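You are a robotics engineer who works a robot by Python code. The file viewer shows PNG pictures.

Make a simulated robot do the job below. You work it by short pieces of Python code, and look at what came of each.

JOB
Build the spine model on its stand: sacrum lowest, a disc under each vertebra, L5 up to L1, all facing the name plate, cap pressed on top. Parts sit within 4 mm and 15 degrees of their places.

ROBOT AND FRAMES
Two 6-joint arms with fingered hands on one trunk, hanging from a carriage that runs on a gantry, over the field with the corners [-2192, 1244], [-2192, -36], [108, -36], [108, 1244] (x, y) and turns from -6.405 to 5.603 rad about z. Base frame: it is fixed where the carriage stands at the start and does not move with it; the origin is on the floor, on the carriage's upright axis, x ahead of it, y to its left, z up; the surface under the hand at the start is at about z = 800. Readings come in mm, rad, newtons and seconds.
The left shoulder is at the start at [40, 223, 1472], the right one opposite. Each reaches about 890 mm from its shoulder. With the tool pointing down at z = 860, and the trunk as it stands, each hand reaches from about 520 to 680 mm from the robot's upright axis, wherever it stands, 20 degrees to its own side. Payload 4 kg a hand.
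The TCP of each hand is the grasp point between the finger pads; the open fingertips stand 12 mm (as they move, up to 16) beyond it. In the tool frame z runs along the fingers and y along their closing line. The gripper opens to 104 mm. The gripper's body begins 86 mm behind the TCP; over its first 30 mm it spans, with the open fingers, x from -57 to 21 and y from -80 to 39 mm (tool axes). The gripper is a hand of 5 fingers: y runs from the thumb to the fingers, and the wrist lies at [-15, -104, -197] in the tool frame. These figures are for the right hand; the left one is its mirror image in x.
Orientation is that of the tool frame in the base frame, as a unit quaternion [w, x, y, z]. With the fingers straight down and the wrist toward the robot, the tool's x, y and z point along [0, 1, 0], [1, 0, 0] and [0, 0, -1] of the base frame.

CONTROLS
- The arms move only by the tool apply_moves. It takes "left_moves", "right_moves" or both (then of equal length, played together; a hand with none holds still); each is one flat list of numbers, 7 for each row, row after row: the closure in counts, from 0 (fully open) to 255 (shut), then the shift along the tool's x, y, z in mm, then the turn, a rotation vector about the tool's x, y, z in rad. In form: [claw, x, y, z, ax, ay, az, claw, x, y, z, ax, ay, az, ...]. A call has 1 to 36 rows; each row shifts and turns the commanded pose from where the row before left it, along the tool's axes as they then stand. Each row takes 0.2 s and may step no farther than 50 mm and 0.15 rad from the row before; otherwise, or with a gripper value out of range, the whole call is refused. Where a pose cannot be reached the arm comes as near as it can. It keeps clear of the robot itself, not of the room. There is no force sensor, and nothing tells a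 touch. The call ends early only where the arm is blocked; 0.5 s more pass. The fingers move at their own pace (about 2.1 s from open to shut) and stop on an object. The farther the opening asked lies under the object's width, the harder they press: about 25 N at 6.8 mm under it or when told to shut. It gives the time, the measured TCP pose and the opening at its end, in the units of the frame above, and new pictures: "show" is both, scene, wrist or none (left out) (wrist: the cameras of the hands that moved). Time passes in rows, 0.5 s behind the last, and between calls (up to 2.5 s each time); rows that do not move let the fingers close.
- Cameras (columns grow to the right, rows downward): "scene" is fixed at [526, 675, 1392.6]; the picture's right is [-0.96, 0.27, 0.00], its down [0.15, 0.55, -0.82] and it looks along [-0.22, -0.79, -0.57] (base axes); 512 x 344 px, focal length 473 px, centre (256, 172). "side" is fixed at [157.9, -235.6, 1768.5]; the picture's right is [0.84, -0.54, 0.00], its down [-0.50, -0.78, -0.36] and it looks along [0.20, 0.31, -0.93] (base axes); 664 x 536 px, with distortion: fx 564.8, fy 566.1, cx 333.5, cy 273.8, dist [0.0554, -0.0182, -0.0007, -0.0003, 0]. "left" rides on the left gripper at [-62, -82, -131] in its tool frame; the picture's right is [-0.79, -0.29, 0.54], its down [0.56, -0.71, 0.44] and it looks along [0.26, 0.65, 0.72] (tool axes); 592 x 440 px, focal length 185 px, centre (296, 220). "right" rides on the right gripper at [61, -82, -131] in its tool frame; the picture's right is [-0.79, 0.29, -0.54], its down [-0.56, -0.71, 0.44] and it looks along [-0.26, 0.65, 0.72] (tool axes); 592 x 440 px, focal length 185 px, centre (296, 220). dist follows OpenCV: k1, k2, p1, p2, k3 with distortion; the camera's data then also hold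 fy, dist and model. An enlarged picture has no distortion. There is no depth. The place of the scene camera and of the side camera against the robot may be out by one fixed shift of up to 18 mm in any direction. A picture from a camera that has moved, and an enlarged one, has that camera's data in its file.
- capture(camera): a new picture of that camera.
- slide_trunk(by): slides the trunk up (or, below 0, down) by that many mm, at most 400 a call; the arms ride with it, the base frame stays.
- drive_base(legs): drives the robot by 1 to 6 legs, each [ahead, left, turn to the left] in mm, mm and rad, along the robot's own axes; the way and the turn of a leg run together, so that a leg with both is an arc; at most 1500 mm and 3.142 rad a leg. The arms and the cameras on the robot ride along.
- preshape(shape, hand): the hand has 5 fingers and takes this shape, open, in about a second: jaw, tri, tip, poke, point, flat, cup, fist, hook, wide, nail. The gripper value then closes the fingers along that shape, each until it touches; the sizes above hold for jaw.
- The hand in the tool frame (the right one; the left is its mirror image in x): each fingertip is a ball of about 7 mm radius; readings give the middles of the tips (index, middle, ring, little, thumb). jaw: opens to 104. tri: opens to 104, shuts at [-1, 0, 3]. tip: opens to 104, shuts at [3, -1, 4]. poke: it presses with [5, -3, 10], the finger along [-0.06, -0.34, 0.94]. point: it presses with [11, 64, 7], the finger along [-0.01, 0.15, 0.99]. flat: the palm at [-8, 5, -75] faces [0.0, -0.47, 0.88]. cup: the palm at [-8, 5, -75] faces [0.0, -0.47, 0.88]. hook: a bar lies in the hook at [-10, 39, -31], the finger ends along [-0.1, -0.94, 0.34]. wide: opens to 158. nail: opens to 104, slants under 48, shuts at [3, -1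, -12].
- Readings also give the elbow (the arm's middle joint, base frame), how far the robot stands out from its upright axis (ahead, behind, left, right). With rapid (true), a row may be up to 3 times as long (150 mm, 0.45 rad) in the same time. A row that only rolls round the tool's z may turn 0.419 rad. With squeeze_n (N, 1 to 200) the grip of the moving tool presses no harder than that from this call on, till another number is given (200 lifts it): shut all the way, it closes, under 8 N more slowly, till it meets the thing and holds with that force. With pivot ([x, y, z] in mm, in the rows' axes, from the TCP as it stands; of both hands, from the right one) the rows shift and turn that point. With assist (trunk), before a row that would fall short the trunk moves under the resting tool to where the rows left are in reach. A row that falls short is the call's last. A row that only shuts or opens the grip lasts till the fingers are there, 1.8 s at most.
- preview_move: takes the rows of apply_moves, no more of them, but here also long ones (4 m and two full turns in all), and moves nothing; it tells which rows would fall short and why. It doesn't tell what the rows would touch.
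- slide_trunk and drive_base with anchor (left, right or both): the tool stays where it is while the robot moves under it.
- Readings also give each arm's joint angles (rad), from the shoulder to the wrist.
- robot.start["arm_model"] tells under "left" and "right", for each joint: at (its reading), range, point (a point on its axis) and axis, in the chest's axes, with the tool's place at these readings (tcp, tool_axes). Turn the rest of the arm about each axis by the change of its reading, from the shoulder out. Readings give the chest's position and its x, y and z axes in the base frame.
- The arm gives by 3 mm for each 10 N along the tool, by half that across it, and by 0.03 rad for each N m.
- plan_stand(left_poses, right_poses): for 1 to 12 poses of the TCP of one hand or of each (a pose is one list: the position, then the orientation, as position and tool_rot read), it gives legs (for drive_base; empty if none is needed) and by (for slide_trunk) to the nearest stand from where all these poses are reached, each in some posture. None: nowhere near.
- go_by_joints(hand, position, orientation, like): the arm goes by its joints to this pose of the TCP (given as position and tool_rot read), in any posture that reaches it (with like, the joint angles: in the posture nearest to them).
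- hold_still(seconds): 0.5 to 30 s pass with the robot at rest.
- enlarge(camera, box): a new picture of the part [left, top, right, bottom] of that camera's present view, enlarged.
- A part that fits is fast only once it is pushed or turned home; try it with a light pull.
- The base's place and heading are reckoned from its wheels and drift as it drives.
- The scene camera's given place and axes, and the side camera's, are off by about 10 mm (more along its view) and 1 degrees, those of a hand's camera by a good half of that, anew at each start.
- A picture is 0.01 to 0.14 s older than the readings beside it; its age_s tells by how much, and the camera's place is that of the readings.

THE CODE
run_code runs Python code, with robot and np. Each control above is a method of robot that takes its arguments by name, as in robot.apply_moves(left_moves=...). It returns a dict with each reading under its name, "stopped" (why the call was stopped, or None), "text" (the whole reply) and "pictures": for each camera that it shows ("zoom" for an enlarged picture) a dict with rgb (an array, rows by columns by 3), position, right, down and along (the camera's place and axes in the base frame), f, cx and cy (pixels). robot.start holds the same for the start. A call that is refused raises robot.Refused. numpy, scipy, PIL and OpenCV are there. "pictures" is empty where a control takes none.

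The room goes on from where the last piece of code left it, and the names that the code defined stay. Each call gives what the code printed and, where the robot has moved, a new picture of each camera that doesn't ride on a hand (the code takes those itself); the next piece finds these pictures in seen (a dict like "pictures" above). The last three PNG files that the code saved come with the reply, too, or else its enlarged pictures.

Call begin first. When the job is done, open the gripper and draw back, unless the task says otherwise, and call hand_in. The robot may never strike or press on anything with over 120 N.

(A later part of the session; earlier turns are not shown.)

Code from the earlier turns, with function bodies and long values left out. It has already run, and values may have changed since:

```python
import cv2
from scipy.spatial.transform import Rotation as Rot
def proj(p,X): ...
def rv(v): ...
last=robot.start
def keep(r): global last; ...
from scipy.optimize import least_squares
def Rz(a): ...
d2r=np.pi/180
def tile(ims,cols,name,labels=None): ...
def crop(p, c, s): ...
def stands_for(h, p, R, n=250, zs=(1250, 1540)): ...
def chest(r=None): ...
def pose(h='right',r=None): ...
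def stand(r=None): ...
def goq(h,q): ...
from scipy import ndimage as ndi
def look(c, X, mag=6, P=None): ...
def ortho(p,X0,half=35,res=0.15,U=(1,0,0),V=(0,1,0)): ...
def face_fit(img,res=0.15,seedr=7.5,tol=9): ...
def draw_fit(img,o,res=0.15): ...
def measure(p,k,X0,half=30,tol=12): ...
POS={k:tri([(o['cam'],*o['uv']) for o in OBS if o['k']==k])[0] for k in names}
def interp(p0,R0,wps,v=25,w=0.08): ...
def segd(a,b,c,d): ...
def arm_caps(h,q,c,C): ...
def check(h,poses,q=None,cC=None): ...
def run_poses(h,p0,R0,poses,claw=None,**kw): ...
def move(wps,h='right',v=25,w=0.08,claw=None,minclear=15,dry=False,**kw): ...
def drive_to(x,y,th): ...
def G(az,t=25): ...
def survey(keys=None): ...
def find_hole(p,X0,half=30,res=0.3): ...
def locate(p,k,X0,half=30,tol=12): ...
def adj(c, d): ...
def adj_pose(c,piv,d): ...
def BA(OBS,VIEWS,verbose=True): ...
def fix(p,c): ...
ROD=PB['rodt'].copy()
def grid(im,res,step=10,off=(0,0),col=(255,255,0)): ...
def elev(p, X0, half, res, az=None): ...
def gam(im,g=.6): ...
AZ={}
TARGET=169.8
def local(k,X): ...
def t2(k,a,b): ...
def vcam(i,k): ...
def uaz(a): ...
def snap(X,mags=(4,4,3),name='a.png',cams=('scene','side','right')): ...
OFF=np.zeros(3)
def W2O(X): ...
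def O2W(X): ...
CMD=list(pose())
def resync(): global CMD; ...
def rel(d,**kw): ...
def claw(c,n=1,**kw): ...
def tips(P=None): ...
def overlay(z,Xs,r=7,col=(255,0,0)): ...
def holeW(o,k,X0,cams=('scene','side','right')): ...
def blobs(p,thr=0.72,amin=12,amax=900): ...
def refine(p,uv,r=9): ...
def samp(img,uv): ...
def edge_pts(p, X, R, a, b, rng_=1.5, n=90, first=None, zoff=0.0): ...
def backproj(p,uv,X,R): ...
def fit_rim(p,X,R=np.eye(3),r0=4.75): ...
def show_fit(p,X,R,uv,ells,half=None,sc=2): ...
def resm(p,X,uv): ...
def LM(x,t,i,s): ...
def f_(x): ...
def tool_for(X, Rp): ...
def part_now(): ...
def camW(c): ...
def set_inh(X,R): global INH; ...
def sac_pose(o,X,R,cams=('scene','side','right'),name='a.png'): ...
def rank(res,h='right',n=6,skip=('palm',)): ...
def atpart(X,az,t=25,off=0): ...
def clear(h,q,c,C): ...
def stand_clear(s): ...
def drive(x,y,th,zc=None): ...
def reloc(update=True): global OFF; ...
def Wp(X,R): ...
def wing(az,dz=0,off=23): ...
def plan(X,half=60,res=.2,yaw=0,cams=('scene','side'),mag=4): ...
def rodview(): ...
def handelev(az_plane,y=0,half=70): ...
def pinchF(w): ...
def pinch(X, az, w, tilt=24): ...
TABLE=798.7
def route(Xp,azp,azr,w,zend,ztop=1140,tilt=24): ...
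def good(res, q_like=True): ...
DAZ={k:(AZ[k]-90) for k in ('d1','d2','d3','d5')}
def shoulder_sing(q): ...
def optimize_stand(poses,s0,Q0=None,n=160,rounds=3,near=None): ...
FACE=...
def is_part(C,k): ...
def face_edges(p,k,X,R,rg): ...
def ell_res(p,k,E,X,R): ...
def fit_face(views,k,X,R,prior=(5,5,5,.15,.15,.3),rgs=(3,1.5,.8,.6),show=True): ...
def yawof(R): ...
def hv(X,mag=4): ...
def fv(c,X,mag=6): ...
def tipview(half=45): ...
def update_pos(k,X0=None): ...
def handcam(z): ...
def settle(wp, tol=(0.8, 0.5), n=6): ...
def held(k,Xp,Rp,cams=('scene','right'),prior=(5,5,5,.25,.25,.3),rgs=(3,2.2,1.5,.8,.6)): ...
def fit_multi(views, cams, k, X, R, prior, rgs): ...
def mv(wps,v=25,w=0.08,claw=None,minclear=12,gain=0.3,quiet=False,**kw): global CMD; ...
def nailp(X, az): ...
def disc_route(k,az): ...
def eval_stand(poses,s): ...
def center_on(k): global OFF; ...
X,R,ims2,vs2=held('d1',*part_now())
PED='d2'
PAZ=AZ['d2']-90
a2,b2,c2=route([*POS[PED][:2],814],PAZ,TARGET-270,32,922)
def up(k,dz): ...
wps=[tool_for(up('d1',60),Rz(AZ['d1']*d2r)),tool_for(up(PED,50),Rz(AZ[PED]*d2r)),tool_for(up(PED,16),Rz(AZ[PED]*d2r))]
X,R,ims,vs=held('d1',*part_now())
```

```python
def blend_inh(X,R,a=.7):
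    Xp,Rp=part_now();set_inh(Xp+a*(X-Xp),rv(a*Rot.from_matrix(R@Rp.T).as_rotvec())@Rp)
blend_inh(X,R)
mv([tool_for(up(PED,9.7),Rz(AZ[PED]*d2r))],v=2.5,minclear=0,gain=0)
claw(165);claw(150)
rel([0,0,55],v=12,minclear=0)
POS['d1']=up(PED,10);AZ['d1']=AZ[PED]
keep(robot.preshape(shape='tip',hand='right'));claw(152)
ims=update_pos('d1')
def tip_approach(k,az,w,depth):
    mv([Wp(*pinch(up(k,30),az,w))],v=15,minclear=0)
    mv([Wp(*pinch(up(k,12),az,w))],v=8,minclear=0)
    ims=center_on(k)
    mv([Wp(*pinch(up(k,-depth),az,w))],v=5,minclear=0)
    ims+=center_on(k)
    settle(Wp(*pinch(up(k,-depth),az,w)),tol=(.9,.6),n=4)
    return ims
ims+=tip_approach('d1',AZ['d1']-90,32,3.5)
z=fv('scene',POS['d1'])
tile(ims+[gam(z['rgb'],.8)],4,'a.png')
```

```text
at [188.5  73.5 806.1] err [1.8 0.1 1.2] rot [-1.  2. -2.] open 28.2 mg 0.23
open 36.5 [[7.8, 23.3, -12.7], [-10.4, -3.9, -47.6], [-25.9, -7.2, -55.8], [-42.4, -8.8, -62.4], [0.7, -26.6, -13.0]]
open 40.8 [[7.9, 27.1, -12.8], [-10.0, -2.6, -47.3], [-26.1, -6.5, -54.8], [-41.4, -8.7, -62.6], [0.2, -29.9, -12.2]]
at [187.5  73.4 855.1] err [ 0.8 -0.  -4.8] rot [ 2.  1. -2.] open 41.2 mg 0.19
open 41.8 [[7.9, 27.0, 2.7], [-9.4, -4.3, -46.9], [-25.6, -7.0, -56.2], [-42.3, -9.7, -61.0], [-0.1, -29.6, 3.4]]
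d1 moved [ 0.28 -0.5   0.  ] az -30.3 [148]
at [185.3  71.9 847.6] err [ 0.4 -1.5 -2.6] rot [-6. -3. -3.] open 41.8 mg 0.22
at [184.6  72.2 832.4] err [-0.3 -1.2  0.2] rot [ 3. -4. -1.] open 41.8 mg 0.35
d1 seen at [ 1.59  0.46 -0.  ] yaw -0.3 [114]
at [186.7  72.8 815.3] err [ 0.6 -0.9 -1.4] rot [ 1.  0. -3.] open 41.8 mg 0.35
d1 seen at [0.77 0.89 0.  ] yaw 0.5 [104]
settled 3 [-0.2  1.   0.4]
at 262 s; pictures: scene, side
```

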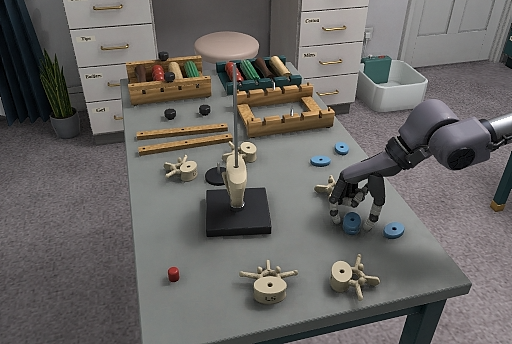

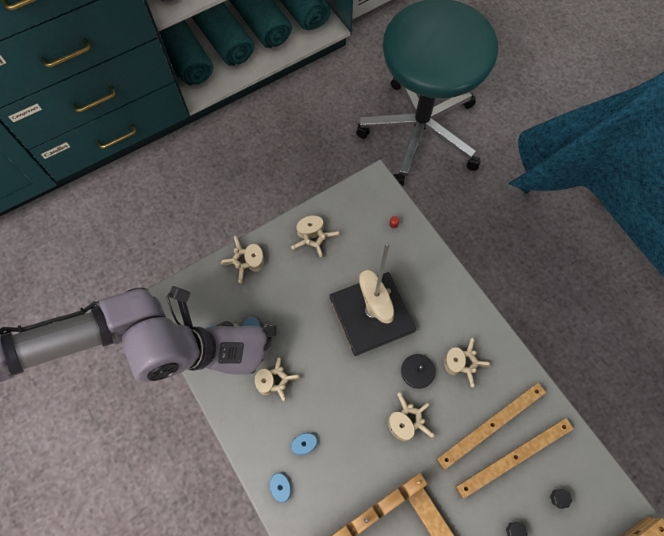

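```python
z0=gam(fv('scene',POS['d1'])['rgb'],.8)
claw(255,2,squeeze_n=5)
X,R,ims,vs=held('d1',POS['d1'],Rz(AZ['d1']*d2r));set_inh(X,R)
rel([0,0,32],v=8,minclear=0,gain=0)
X,R,ims2,vs2=held('d1',*part_now());print(last['right_fingertips'])
tile(ims+ims2,4,'a.png');tile([z0,gam(vs2[0]['rgb'],.8)],2,'b.png')
```

```text
open 24.4 [[7.7, 18.3, 5.4], [-10.3, -3.2, -51.0], [-25.5, -7.0, -59.9], [-42.4, -10.5, -64.7], [-1.5, -22.3, 3.5]]
d1 d [-0.71 -1.08 -0.72] lean [ 0.01 -0.29] yaw -27.8 [134, 96, array([-1.1, -0.2,  0.7])]
at [186.3  74.1 846.4] err [-0.4 -0.6 -2.4] rot [-2.  3.  0.] open 26.5 mg 0.34
d1 d [-1.06  0.04 -0.59] lean [-0.94  0.08] yaw -29.0 [127, 97, array([-0.8, -1.2,  0. ])]
[[6.7, 19.5, 4.5], [-10.3, -3.5, -57.2], [-27.0, -6.3, -63.7], [-41.4, -9.3, -67.6], [0.5, -21.5, 3.3]]
at 265 s; pictures: scene, side, a.png, b.png
```

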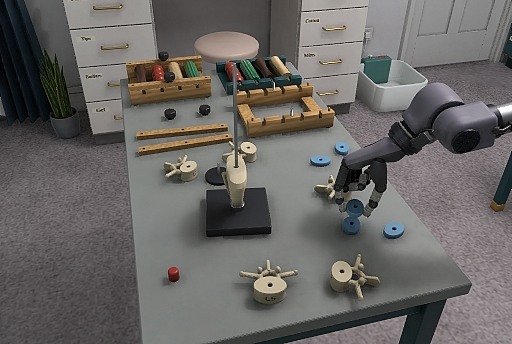

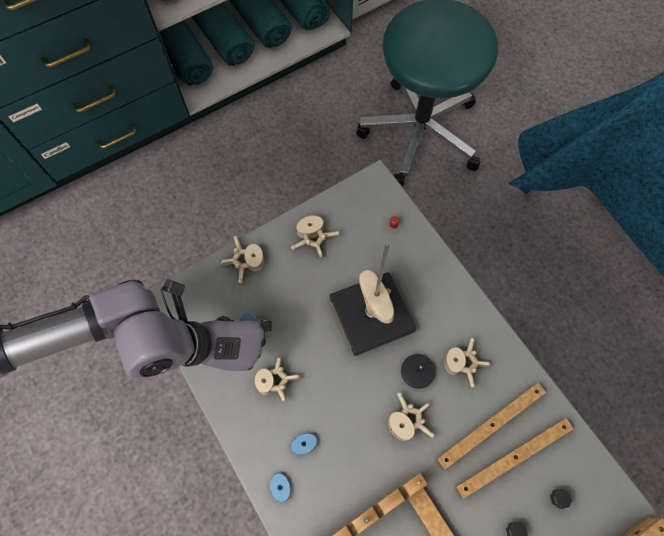

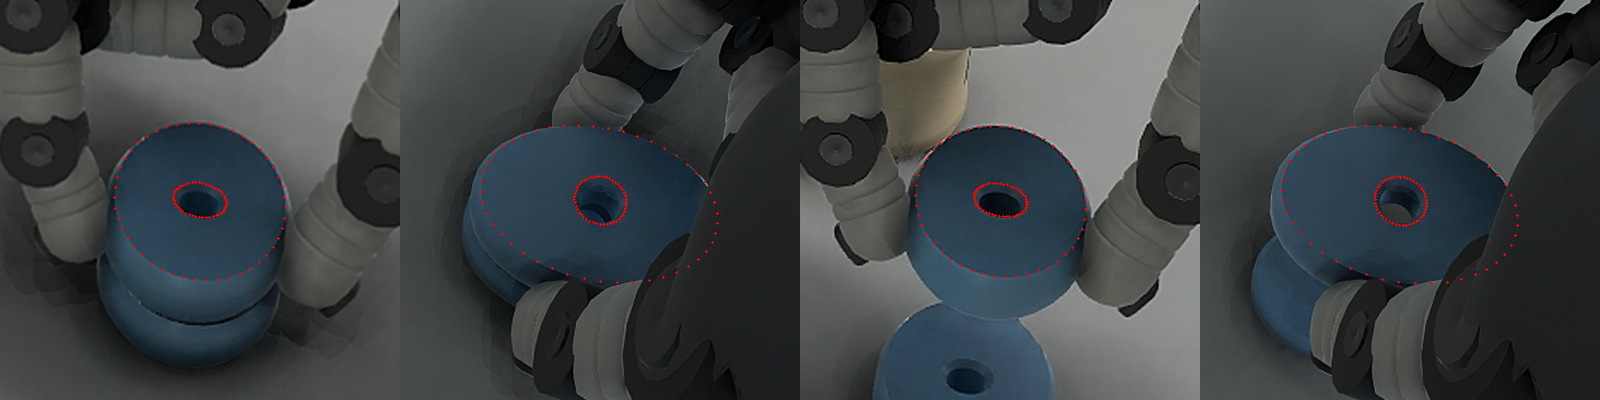

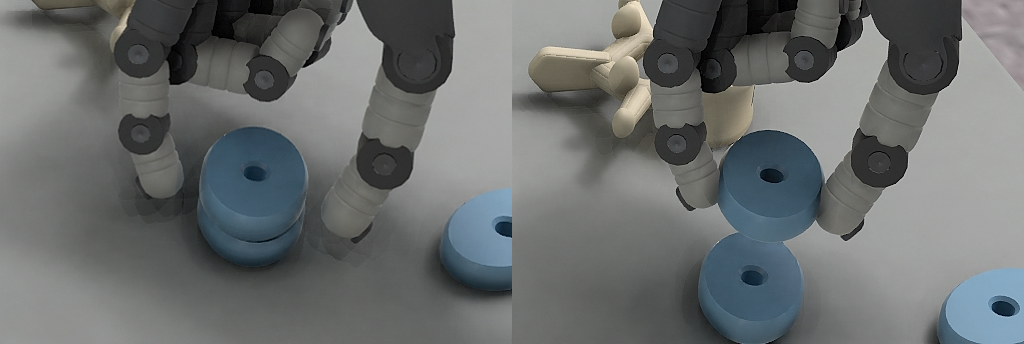

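```python
blend_inh(X,R)
YD=TARGET-180
def carry(k,yaw0,yaw1,h,via=None):
    X0,_=part_now();Xr=ROD+[0,0,h+45];wps=[tool_for([*X0[:2],960],Rz(yaw0*d2r))]
    for s in (.2,.4,.6,.8,1): wps.append(tool_for(np.r_[(X0+(Xr-X0)*s)[:2],960+(Xr[2]-960)*min(1,s*2)],Rz((yaw0+(yaw1-yaw0)*s)*d2r)))
    wps.append(tool_for(ROD+[0,0,h+12],Rz(yaw1*d2r)));return wps
wps=carry('d1',yawof(R),YD,10);print(check('right',interp(*CMD,wps)))
mv(wps,v=20,w=.06)
X,R,ims,vs=held('d1',*part_now());print('rel rod',X-ROD)
def rodshots(name='b.png',dz=0):
    oo=snap(ROD+[0,0,dz],(6,6,3),None);ims=[]
    for c in oo:
        p=oo[c] if c!='right' else camW(oo[c]);im=gam(p['rgb'],.8).copy();cv2.drawMarker(im,tuple(int(t) for t in proj(p,ROD)),(0,255,255),cv2.MARKER_CROSS,10);ims.append(im)
    tile(ims,3,name)
tile(ims,2,'a.png');rodshots()
```

```text
{'ok': True, 'margin': 0.31, 's5': 0.75, 'clear': {'upper': 147, 'fore': 100, 'wrist': 96, 'flange': 93, 'cam': 158, 'palm': 51}, 'q': array([ 0.6 ,  0.19,  0.  ,  1.49,  0.37, -1.41,  0.41])}
at [ 389.8  -11.1 1130.3] err [ 0.4  0.9 -2.1] rot [ 2. -4. -1.] open 25.5 mg 0.31
d1 d [ 1.72 -1.2   1.75] lean [ 1.11 -1.09] yaw -10.2 [130, 110, array([-2.9,  0.3,  2.7])]
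rel rod [ 1.83 -0.93 23.13]
at 271 s; pictures: scene, side, a.png, b.png
```

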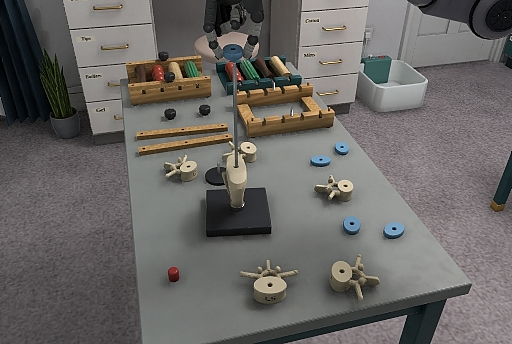

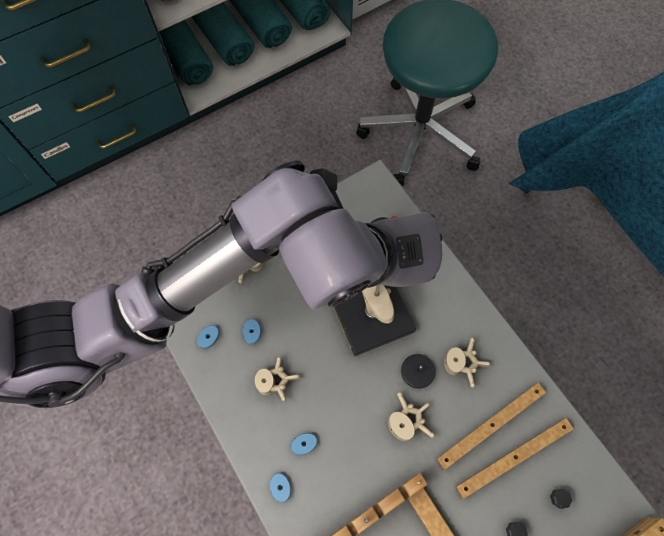

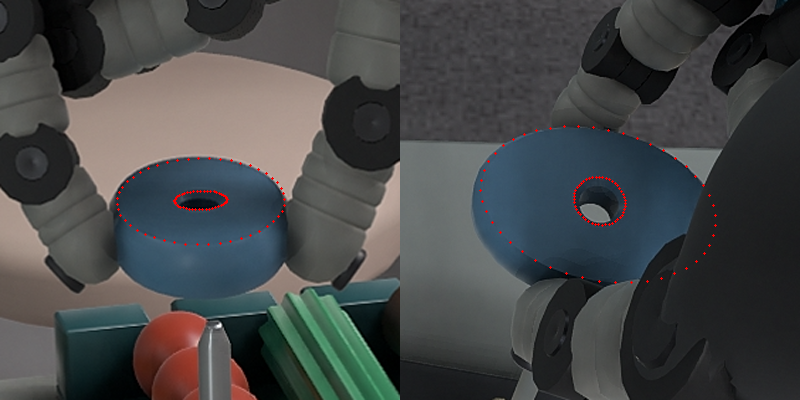

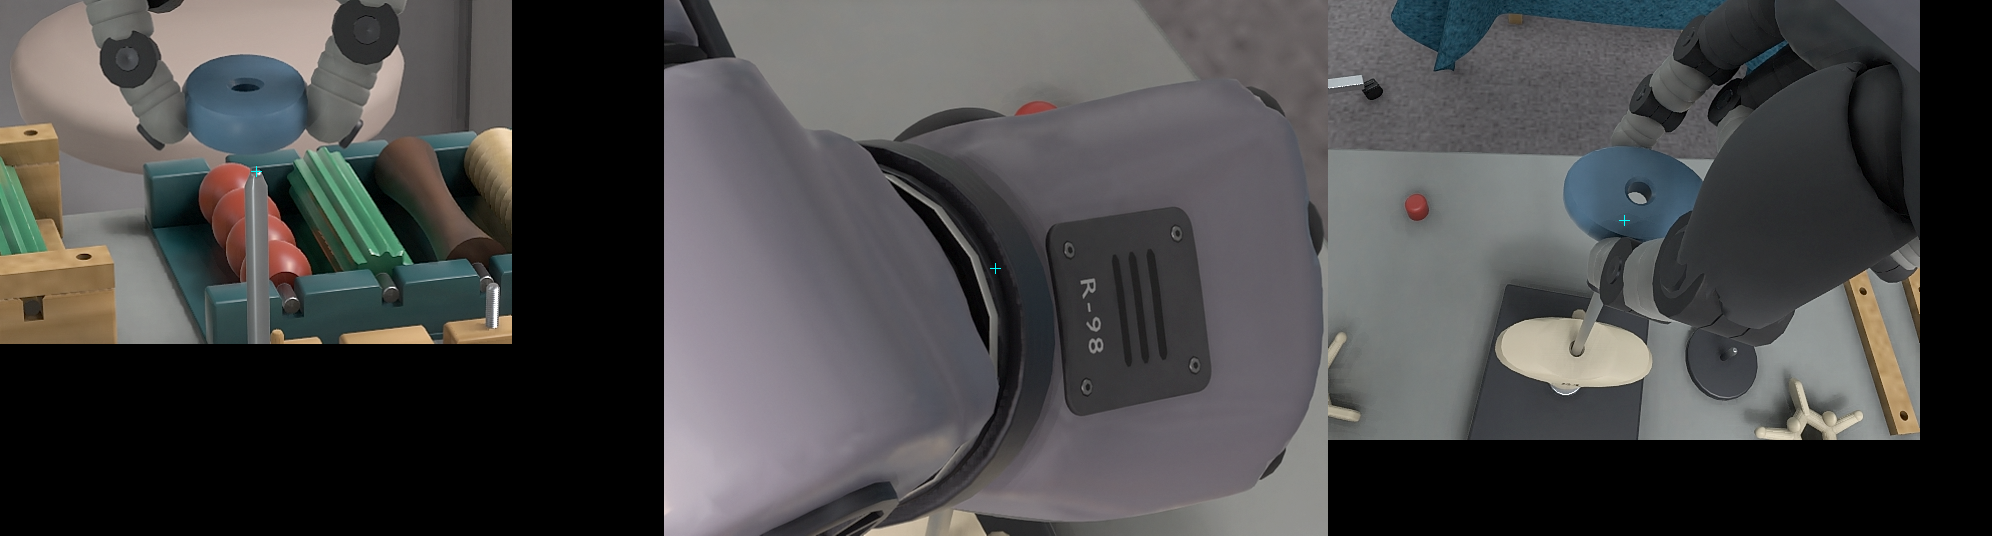

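```python
def rod_line(p,z0,z1,span=9):
    # lateral offset of the rod as seen by camera p (mm at the tip), from its two edges
    d=ROD-p['position'];d[2]=0;d/=np.linalg.norm(d);L=np.cross(d,[0,0,1.])
    zs=np.arange(z0,z1,1.);s=np.arange(-span-4,span+4.01,.1)
    X=np.array([*ROD[:2],0])+zs[:,None,None]*np.array([0,0,1.])+s[None,:,None]*L
    uv=proj(p,X.reshape(-1,3)).reshape(len(zs),len(s),2);img=cv2.GaussianBlur(p['rgb'].astype(np.float32),(0,0),.7);C=samp(img,uv)
    g=np.linalg.norm(ndi.gaussian_filter1d(C,2,axis=1,order=1),axis=2);g=np.sqrt(g)
    H,W=img.shape[:2];ok=(uv[:,len(s)//2]>3).all(1)&(uv[:,len(s)//2,0]<W-3)&(uv[:,len(s)//2,1]<H-3)
    m=np.minimum(g[:,:-60],g[:,60:])*ok[:,None];sc=s[30:-30];best=(-1,0,0)
    for sl in np.arange(-.008,.0081,.001):
        sh=sl*(zs-ROD[2]);tot=sum(np.interp(sc+a,sc,row) for a,row in zip(sh,m))*(1-(sl/.008)**2*.04)
        j=tot.argmax()
        if tot[j]>best[0]: best=(tot[j],sc[j],sl,tot[j]/np.median(tot))
    im=np.clip(C[::-1],0,255).astype(np.uint8);im=cv2.resize(gam(im,.8),(len(s),400),interpolation=cv2.INTER_LINEAR)
    for e in (-3,3):
        f=lambda z:int((best[1]+best[2]*(z-ROD[2])+e-s[0])/.1);cv2.line(im,(f(zs[-1]),0),(f(zs[0]),399),(255,0,0),1)
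    return best[1],best[2],best[3],L,im
def over_rod(k,h,ztop_stack,cams=('scene','right'),name='a.png'):
    Xp,Rp=part_now();vs=[];extra=[]
    for c in cams:
        if c=='right':
            pr=hv((Xp+np.array([*ROD[:2],ztop_stack]))/2-[0,0,20],3)
            off,sl,ql,L,im=rod_line(pr,ztop_stack+8,min(ROD[2]-8,Xp[2]-h-10));extra.append(im)
            z=hv(Xp);z['position']=z['position']-off*L;vs.append(z);print('rod in hand cam %.1f slope %.3f q %.1f'%(off,sl,ql))
        else: vs.append(fv(c,Xp))
    X,R,inl,ims=fit_multi(vs,cams,k,Xp,Rp,(5,5,5,.25,.25,.3),(3,2.2,1.5,.8,.6),L if 'right' in cams else None)
    e=X-h*R[:,2]-ROD;print(k,'bottom-rod',e,'lean',R[:2,2]/d2r,'yaw',round(yawof(R),1),inl)
    if name: tile(ims+extra,4,name)
    return X,R,e
def fit_multi(views,cams,k,X,R,prior,rgs,L=None):
    X0,R0=np.array(X,float),R;x=np.zeros(9);pr=np.r_[prior,1.5,1.5,1.5]
    sh=lambda c,x: x[6:] if c=='right' else np.zeros(3)
    for rg in rgs:
        R=rv(x[3:6])@R0;Es=[face_edges(p,k,X0+x[:3]+sh(c,x),R,rg) for p,c in zip(views,cams)]
        def f(x): return np.r_[np.concatenate([ell_res(p,k,E,X0+x[:3]+sh(c,x),rv(x[3:6])@R0) for p,c,E in zip(views,cams,Es) if len(E)]),x/pr*.15,np.full(25,0 if L is None else x[6:]@L*.5)]
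        s=least_squares(f,x,loss='cauchy',f_scale=max(.15,rg*.25),x_scale=[1,1,1,.05,.05,.05,1,1,1]);x=s.x
    X,R=X0+x[:3],rv(x[3:6])@R0;inl=[int((np.abs(ell_res(p,k,E,X+sh(c,x),R))<.25).sum()) if len(E) else 0 for p,c,E in zip(views,cams,Es)]
    ims=[show_fit(p,X+sh(c,x),R,None,[(FACE[k][0]/2,FACE[k][1]/2,0),(4.7,4.7,0)],half=36) for p,c in zip(views,cams)]
    return X,R,inl+[x[6:].round(1)],ims
X,R,e=over_rod('d1',10,914,name=None);blend_inh(X,R,.85)
mv([tool_for(ROD+[0,0,10+4],Rz(YD*d2r))],v=4,gain=0)
X,R,e=over_rod('d1',10,914)
```

```text
rod in hand cam 1.8 slope -0.004 q 3.2
d1 bottom-rod [ 1.8   0.16 13.49] lean [ 1.24 -1.12] yaw -10.1 [129, 106, array([-2.5,  1.1,  2.6])]
at [ 388.1  -12.2 1122.3] err [ 0.3 -0.4 -0.3] rot [ 3. -0.  3.] open 23.7 mg 0.59
rod in hand cam 1.7 slope -0.001 q 2.9
d1 bottom-rod [1.8  1.34 5.  ] lean [-1.34  0.13] yaw -12.6 [130, 80, array([-1.7,  0.8, -0.6])]
at 272 s; pictures: scene, side, a.png
```

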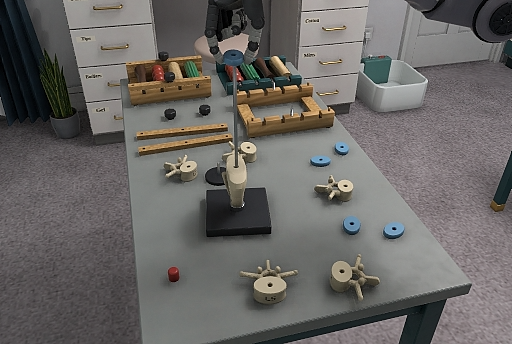

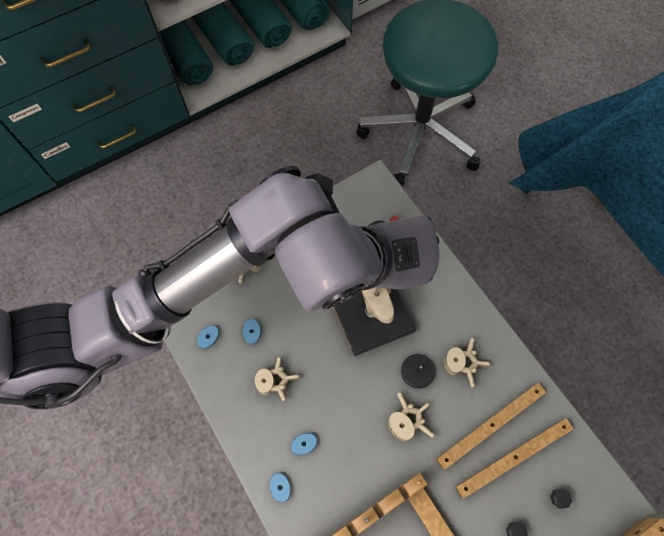

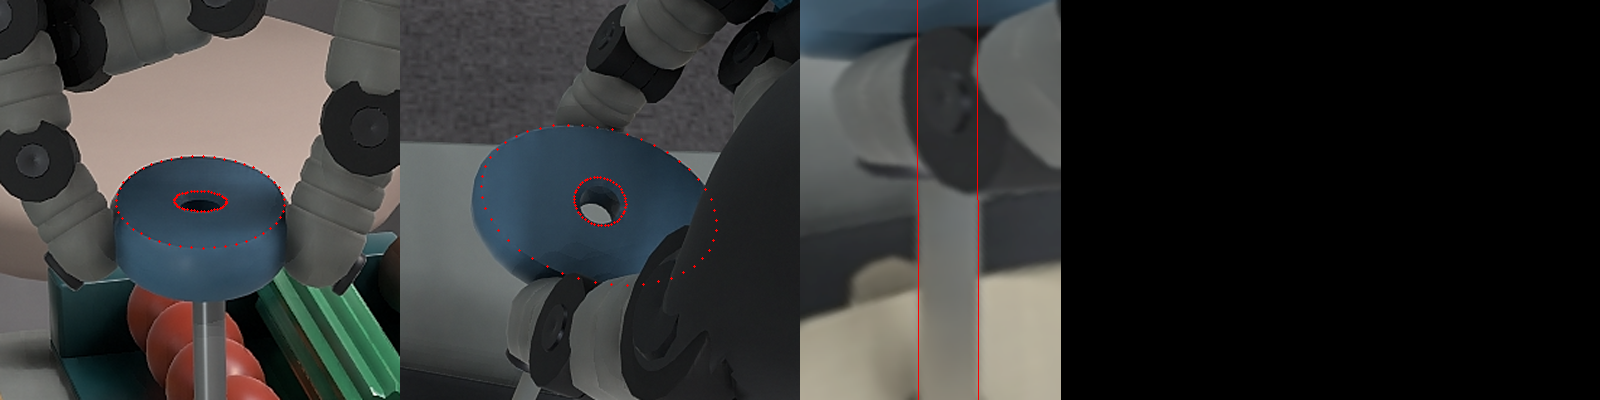

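```python
def over_rod(k,h,ztop_stack,cams=('scene','right'),name='a.png',verbose=True):
    Xp,Rp=part_now();vs=[];extra=[]
    for c in cams:
        if c=='right':
            pr=hv((Xp+np.array([*ROD[:2],ztop_stack]))/2-[0,0,20],3)
            off,sl,ql,L,im=rod_line(pr,ztop_stack+8,min(ROD[2]-8,Xp[2]-h-10));extra.append(im)
            z=hv(Xp);zraw=dict(z);z['position']=z['position']-off*L;vs.append(z)
        else: vs.append(fv(c,Xp))
    X,R,inl,ims=fit_multi(vs,cams,k,Xp,Rp,(5,5,5,.25,.25,.3),(3,2.2,1.5,.8,.6))
    A=[];b=[];ims=[];inl=[];inh=None
    for c,p in zip(cams,vs):
        Xs=X if c!='right' else X+LASTSH
        X1,R1,n1,im=fit_face([p],k,Xs,R,prior=(3,3,3,.02,.02,.05),rgs=(1.2,.8,.6));ims+=im;inl+=n1
        v=X1-p['position'];v/=np.linalg.norm(v);l=np.cross(v,[0,0,1.]);l/=np.linalg.norm(l);u=np.cross(l,v)
        A+=[l,u*(1 if c!='right' else .1)];b+=[l@X1,u@X1*(1 if c!='right' else .1)]
        if c=='right': inh=proj(p,X1)-[p['cx'],p['cy']];inh=inh/p['f']*170
    X=np.linalg.lstsq(np.array(A),np.array(b),rcond=None)[0]
    e=X-h*R[:,2]-ROD
    if verbose: print(k,'bottom-rod',e,'lean',(R[:2,2]/d2r).round(1),'yaw',round(yawof(R),1),inl,*(['| rod %.1f q %.1f'%(off,ql),'in hand',inh] if 'right' in cams else []))
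    if name: tile(ims+extra,4,name)
    return X,R,e
_fm=fit_multi
def fit_multi(*a,**kw):
    global LASTSH
    out=_fm(*a,**kw);LASTSH=out[2][-1];return out
def align(k,h,yaw,zs,gap=4,tol=.9,n=6,cams=('scene','right')):
    for i in range(n):
        X,R,e=over_rod(k,h,zs,cams)
        if np.hypot(*e[:2])<tol and abs(e[2]-gap)<2.5: blend_inh(X,R,.4);return True
        blend_inh(X,R,.6);mv([tool_for(ROD+[0,0,h+gap],Rz(yaw*d2r))],v=3,gain=0,quiet=True)
    return False
print(align('d1',10,YD,914))
```

```text
d1 bottom-rod [1.73 1.13 4.9 ] lean [-1.3  0.1] yaw -12.6 [134, 86] | rod 1.6 q 2.9 in hand [ 2.04 31.89]
d1 bottom-rod [0.07 0.25 4.6 ] lean [-1.2  0. ] yaw -11.6 [132, 101] | rod 1.7 q 3.0 in hand [ 2.07 31.96]
True
at 272 s; pictures: scene, side, a.png
```

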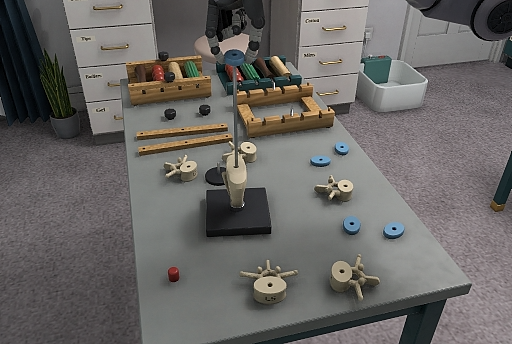

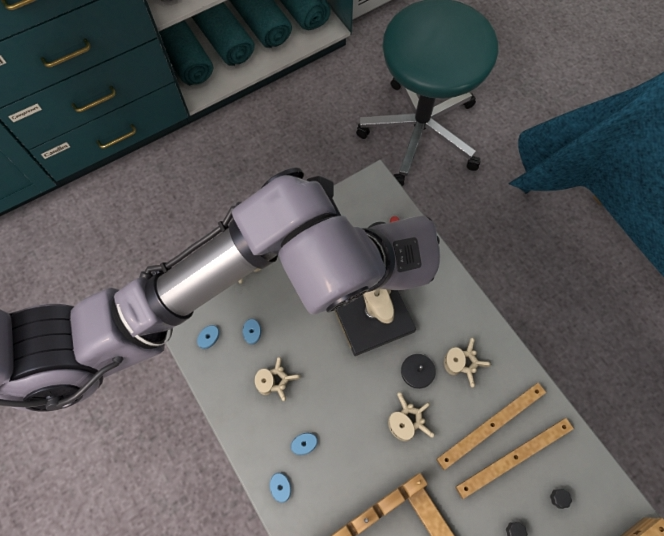

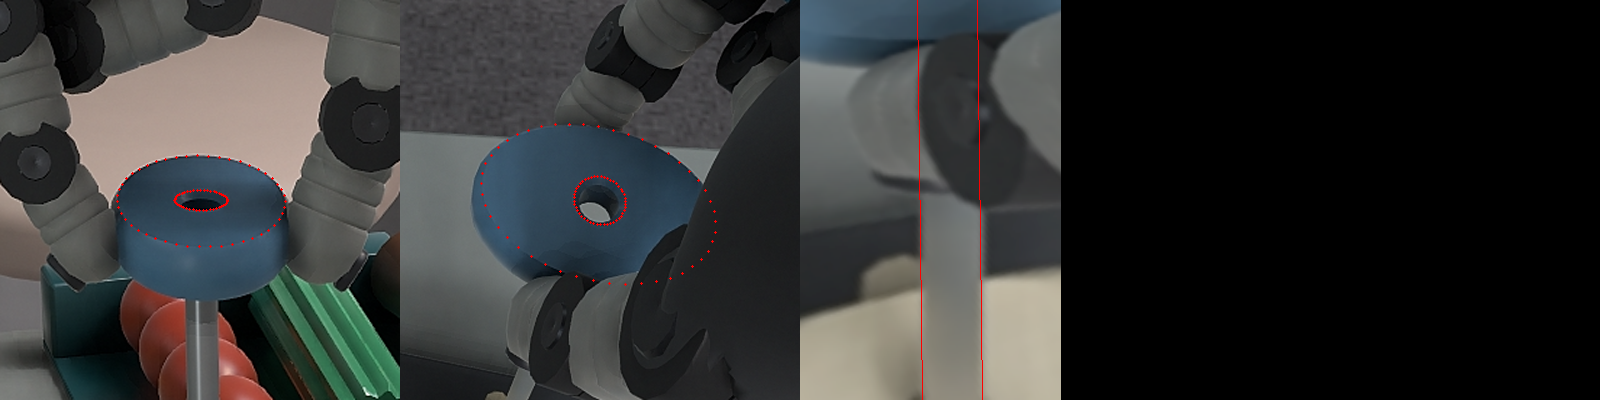

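```python
rel([0,0,-9],v=2,gain=0,minclear=0)
X,R,e=over_rod('d1',10,914,name=None)
if e[2]<-2:
    rel([0,0,-14],v=3,gain=0,minclear=0)
    X,R,e=over_rod('d1',10,914)
```

```text
at [ 385.9  -11.2 1112.3] err [-1.1  1.3 -0.8] rot [ 4. -4.  1.] open 24.1 mg 0.6
d1 bottom-rod [ 0.12  0.52 -4.48] lean [-0.6 -0.1] yaw -10.7 [142, 106] | rod 1.8 q 2.8 in hand [ 2.32 31.77]
at [ 385.6  -13.2 1097.5] err [-1.4 -0.7 -1.6] rot [ 4. -4.  1.] open 24.1 mg 0.59
d1 bottom-rod [ -0.24  -1.27 -19.6 ] lean [-0.9  0.1] yaw -11.2 [133, 102] | rod -0.0 q 2.0 in hand [ 2.34 31.87]
at 275 s; pictures: scene, side, a.png
```

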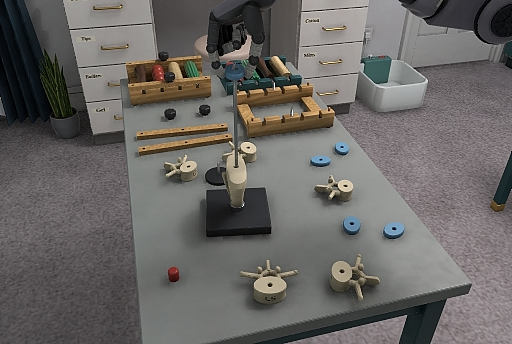

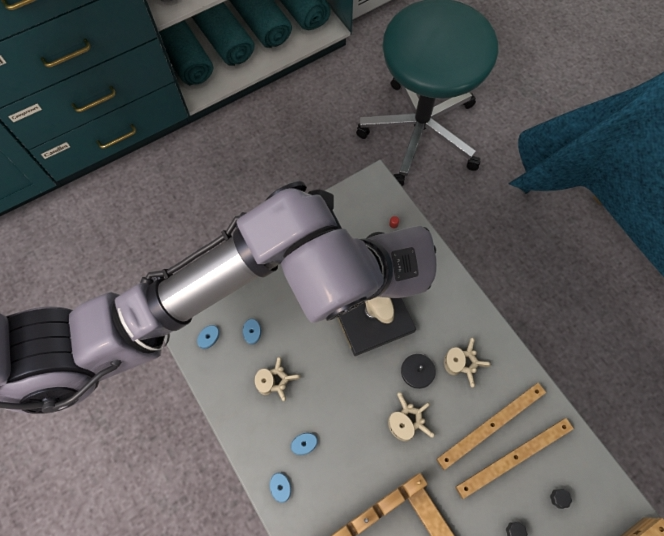

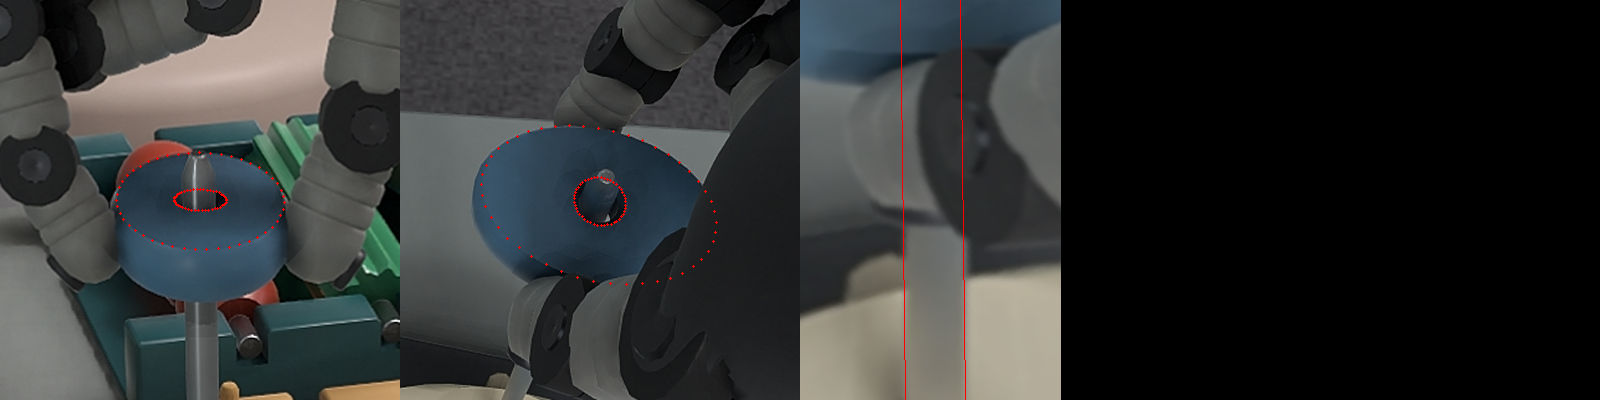

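```python
def onrod(k,cams=('scene','right')):
    # height, lean and yaw of a held part that is on the rod
    Xp,Rp=part_now();vs=[hv(Xp) if c=='right' else fv(c,Xp) for c in cams]
    X,R,inl,ims=fit_multi(vs,cams,k,np.r_[ROD[:2],Xp[2]],Rp,(.3,.3,5,.25,.25,.3),(3,2.2,1.5,.8,.6))
    print(k,'top z %.1f (hand says %.1f)'%(X[2],Xp[2]),'xy',(X-ROD)[:2],'lean',(R[:2,2]/d2r).round(1),'yaw',round(yawof(R),1),inl);return X,R,ims
print(check('right',interp(*CMD,[(CMD[0]-[0,0,180],CMD[1])])))
ims=[]
for dz in (45,30,30):
    rel([0,0,-dz],v=8,gain=0,minclear=-15)
    X,R,im=onrod('d1');ims.append(gam(fv('scene',X+[0,0,40],3)['rgb'],.8));ims.append(gam(hv(X+[0,0,40],2)['rgb'],.8))
    if abs(X[2]-part_now()[0][2])>3.5: break
tile(ims[0::2]+ims[1::2],3,'a.png')
```

```text
{'ok': True, 'margin': 0.55, 's5': 0.81, 'clear': {'upper': 212, 'fore': 48, 'wrist': 44, 'flange': 23, 'cam': 50, 'palm': 7}, 'q': array([ 0.56,  0.14,  0.  ,  0.88,  0.45, -0.81,  0.12])}
at [ 385.8  -12.2 1053.8] err [-1.2  0.3 -0.3] rot [ 4. -4.  1.] open 24.3 mg 0.58
d1 top z 1051.8 (hand says 1057.4) xy [-2.52 -9.7 ] lean [2.8 0.8] yaw 0.2 [122, 53, array([ 7.9,  8.4, -6.2])]
at 277 s; pictures: scene, side, a.png
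```

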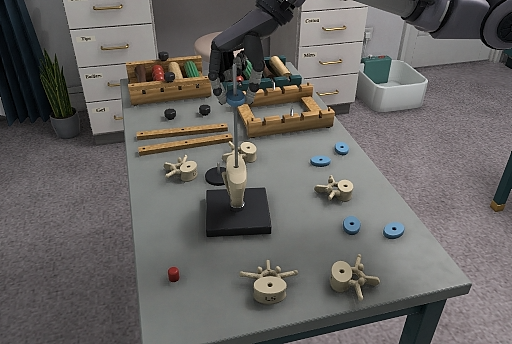

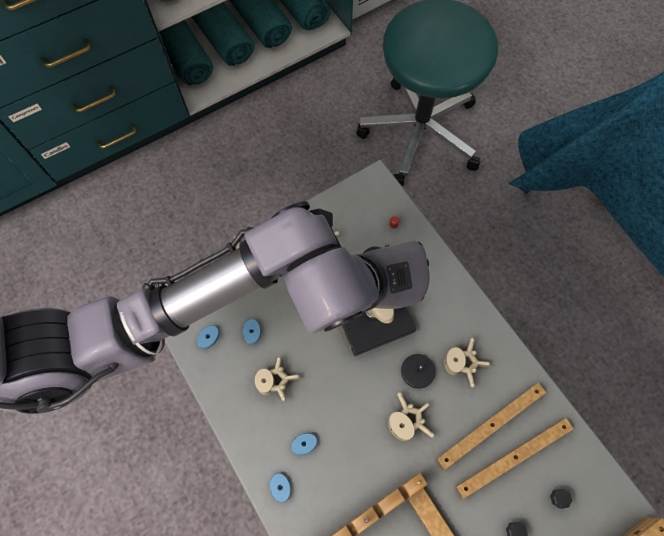

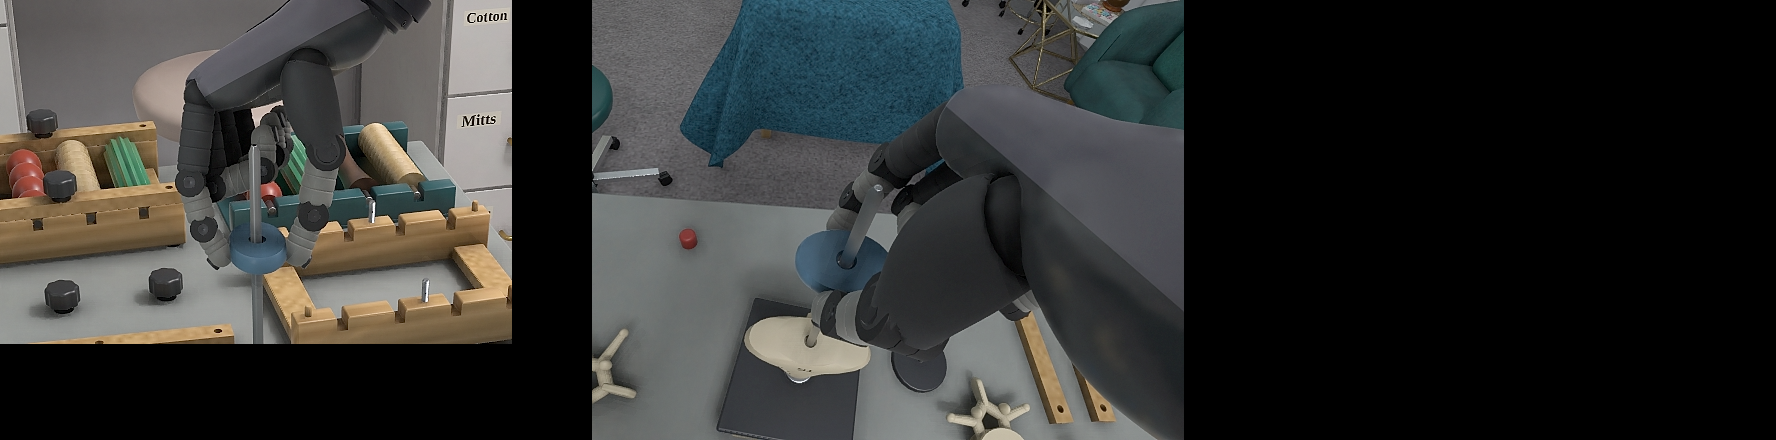

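```python
def rob(r,c): return np.sign(r)*c*np.sqrt(np.log1p((r/c)**2))
def fit_multi(views,cams,k,X,R,prior,rgs,L=None):
    global LASTSH
    X0,R0=np.array(X,float),R;x=np.zeros(9);pr=np.r_[prior,1.5,1.5,1.5]
    sh=lambda c,x: x[6:] if c=='right' else np.zeros(3)
    for rg in rgs:
        R=rv(x[3:6])@R0;Es=[face_edges(p,k,X0+x[:3]+sh(c,x),R,rg) for p,c in zip(views,cams)];cs=max(.15,rg*.25)
        def f(x): return np.r_[rob(np.concatenate([ell_res(p,k,E,X0+x[:3]+sh(c,x),rv(x[3:6])@R0) for p,c,E in zip(views,cams,Es) if len(E)]+[[]]),cs),x/pr*.4]
        x=least_squares(f,x,x_scale=[1,1,1,.05,.05,.05,1,1,1]).x
    X,R=X0+x[:3],rv(x[3:6])@R0;inl=[int((np.abs(ell_res(p,k,E,X+sh(c,x),R))<.25).sum()) if len(E) else 0 for p,c,E in zip(views,cams,Es)]
    ims=[show_fit(p,X+sh(c,x),R,None,[(FACE[k][0]/2,FACE[k][1]/2,0),(4.7,4.7,0)],half=36) for p,c in zip(views,cams)]
    LASTSH=x[6:].copy();return X,R,inl+[x[6:].round(1)],ims
def fit_face(views,k,X,R,prior=(5,5,5,.15,.15,.3),rgs=(3,1.5,.8,.6),show=True):
    global LASTSH
    keepsh=globals().get('LASTSH');X,R,inl,ims=fit_multi(views,['x']*len(views),k,X,R,prior,rgs);LASTSH=keepsh;return X,R,inl[:-1],ims
X,R,im=onrod('d1');ims=[]
for dz in (25,25,40):
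    rel([0,0,-dz],v=8,gain=0,minclear=-15)
    X,R,im=onrod('d1');ims.append(gam(fv('scene',X+[0,0,50],3)['rgb'],.8));ims.append(gam(hv(X+[0,0,50],2)['rgb'],.8))
    if abs(X[2]-part_now()[0][2])>3.5: break
tile(ims[0::2]+ims[1::2],3,'a.png')
```

```text
d1 top z 1056.7 (hand says 1057.4) xy [-0.44  0.05] lean [-0.6  0.5] yaw -6.6 [128, 60, array([-1.2, -0.5, -0.9])]
at [ 386.9  -11.1 1028.1] err [-0.1  1.4 -1. ] rot [ 4. -4.  1.] open 24.2 mg 0.57
d1 top z 1031.6 (hand says 1032.4) xy [-0.26  0.04] lean [ 3.4 -0.7] yaw -2.1 [130, 55, array([-0.2,  0.8, -1.2])]
at [ 385.2  -11.9 1002.2] err [-1.8  0.6 -1.9] rot [ 4. -4.  1.] open 24.4 mg 0.57
d1 top z 1006.4 (hand says 1007.4) xy [-0.07 -0.02] lean [ 8.5 -0.9] yaw 5.7 [86, 54, array([ 0.9,  0.6, -2. ])]
at [385.2 -12.2 961.7] err [-1.8  0.3 -2.4] rot [-0.  5.  5.] open 24.4 mg 0.56
d1 top z 965.8 (hand says 967.4) xy [-0.33  0.05] lean [10.4 -0.5] yaw 6.7 [94, 53, array([ 0.4,  0.6, -1.2])]
at 281 s; pictures: scene, side, a.png
```

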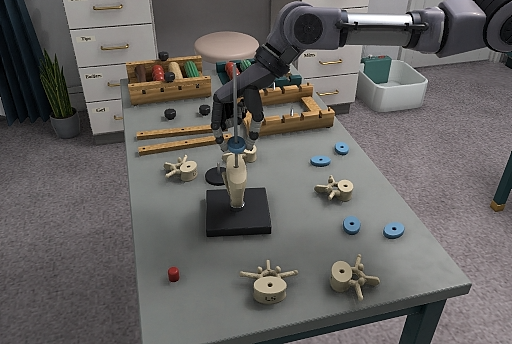

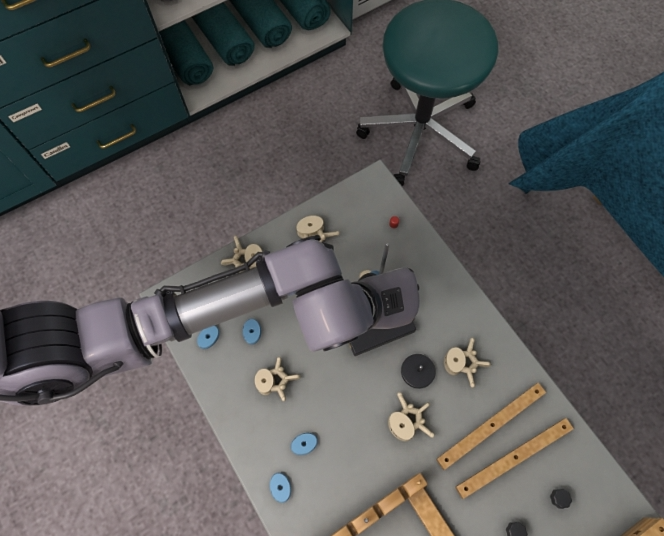

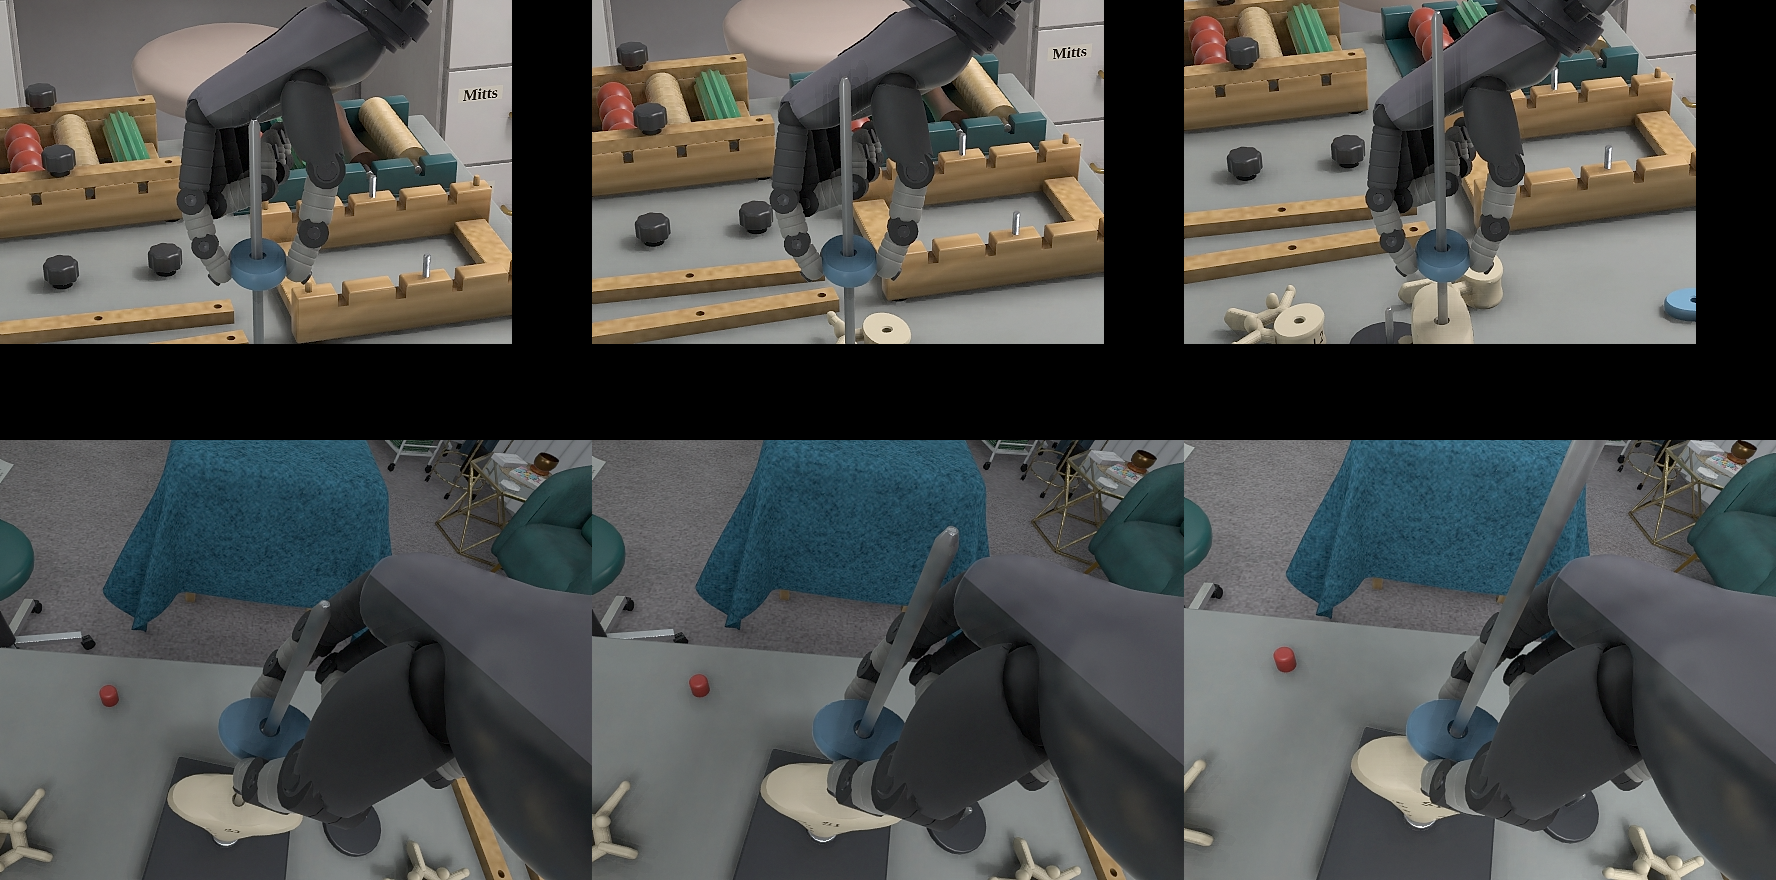

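```python
set_inh(X,R)
rel([1,0,-(X[2]-930)],v=6,gain=0,minclear=-15)
X,R,im=onrod('d1');print(last['right_fingertips'])
tile(im+[gam(fv('scene',X)['rgb'],.8),gam(hv(X)['rgb'],.8)],2,'a.png')
```

```text
at [388.3 -12.9 927.6] err [ 0.3 -0.4 -0.7] rot [-2.  4.  4.] open 24.4 mg 0.55
d1 top z 930.6 (hand says 930.0) xy [ 0.68 -0.12] lean [11.  -0.3] yaw 5.8 [90, 52, array([ 1.3,  1.5, -1.2])]
[[7.5, 18.5, 3.8], [-10.8, -2.2, -57.7], [-27.4, -4.9, -64.4], [-43.0, -8.2, -69.0], [-0.5, -21.6, 3.2]]
at 282 s; pictures: scene, side, a.png
```

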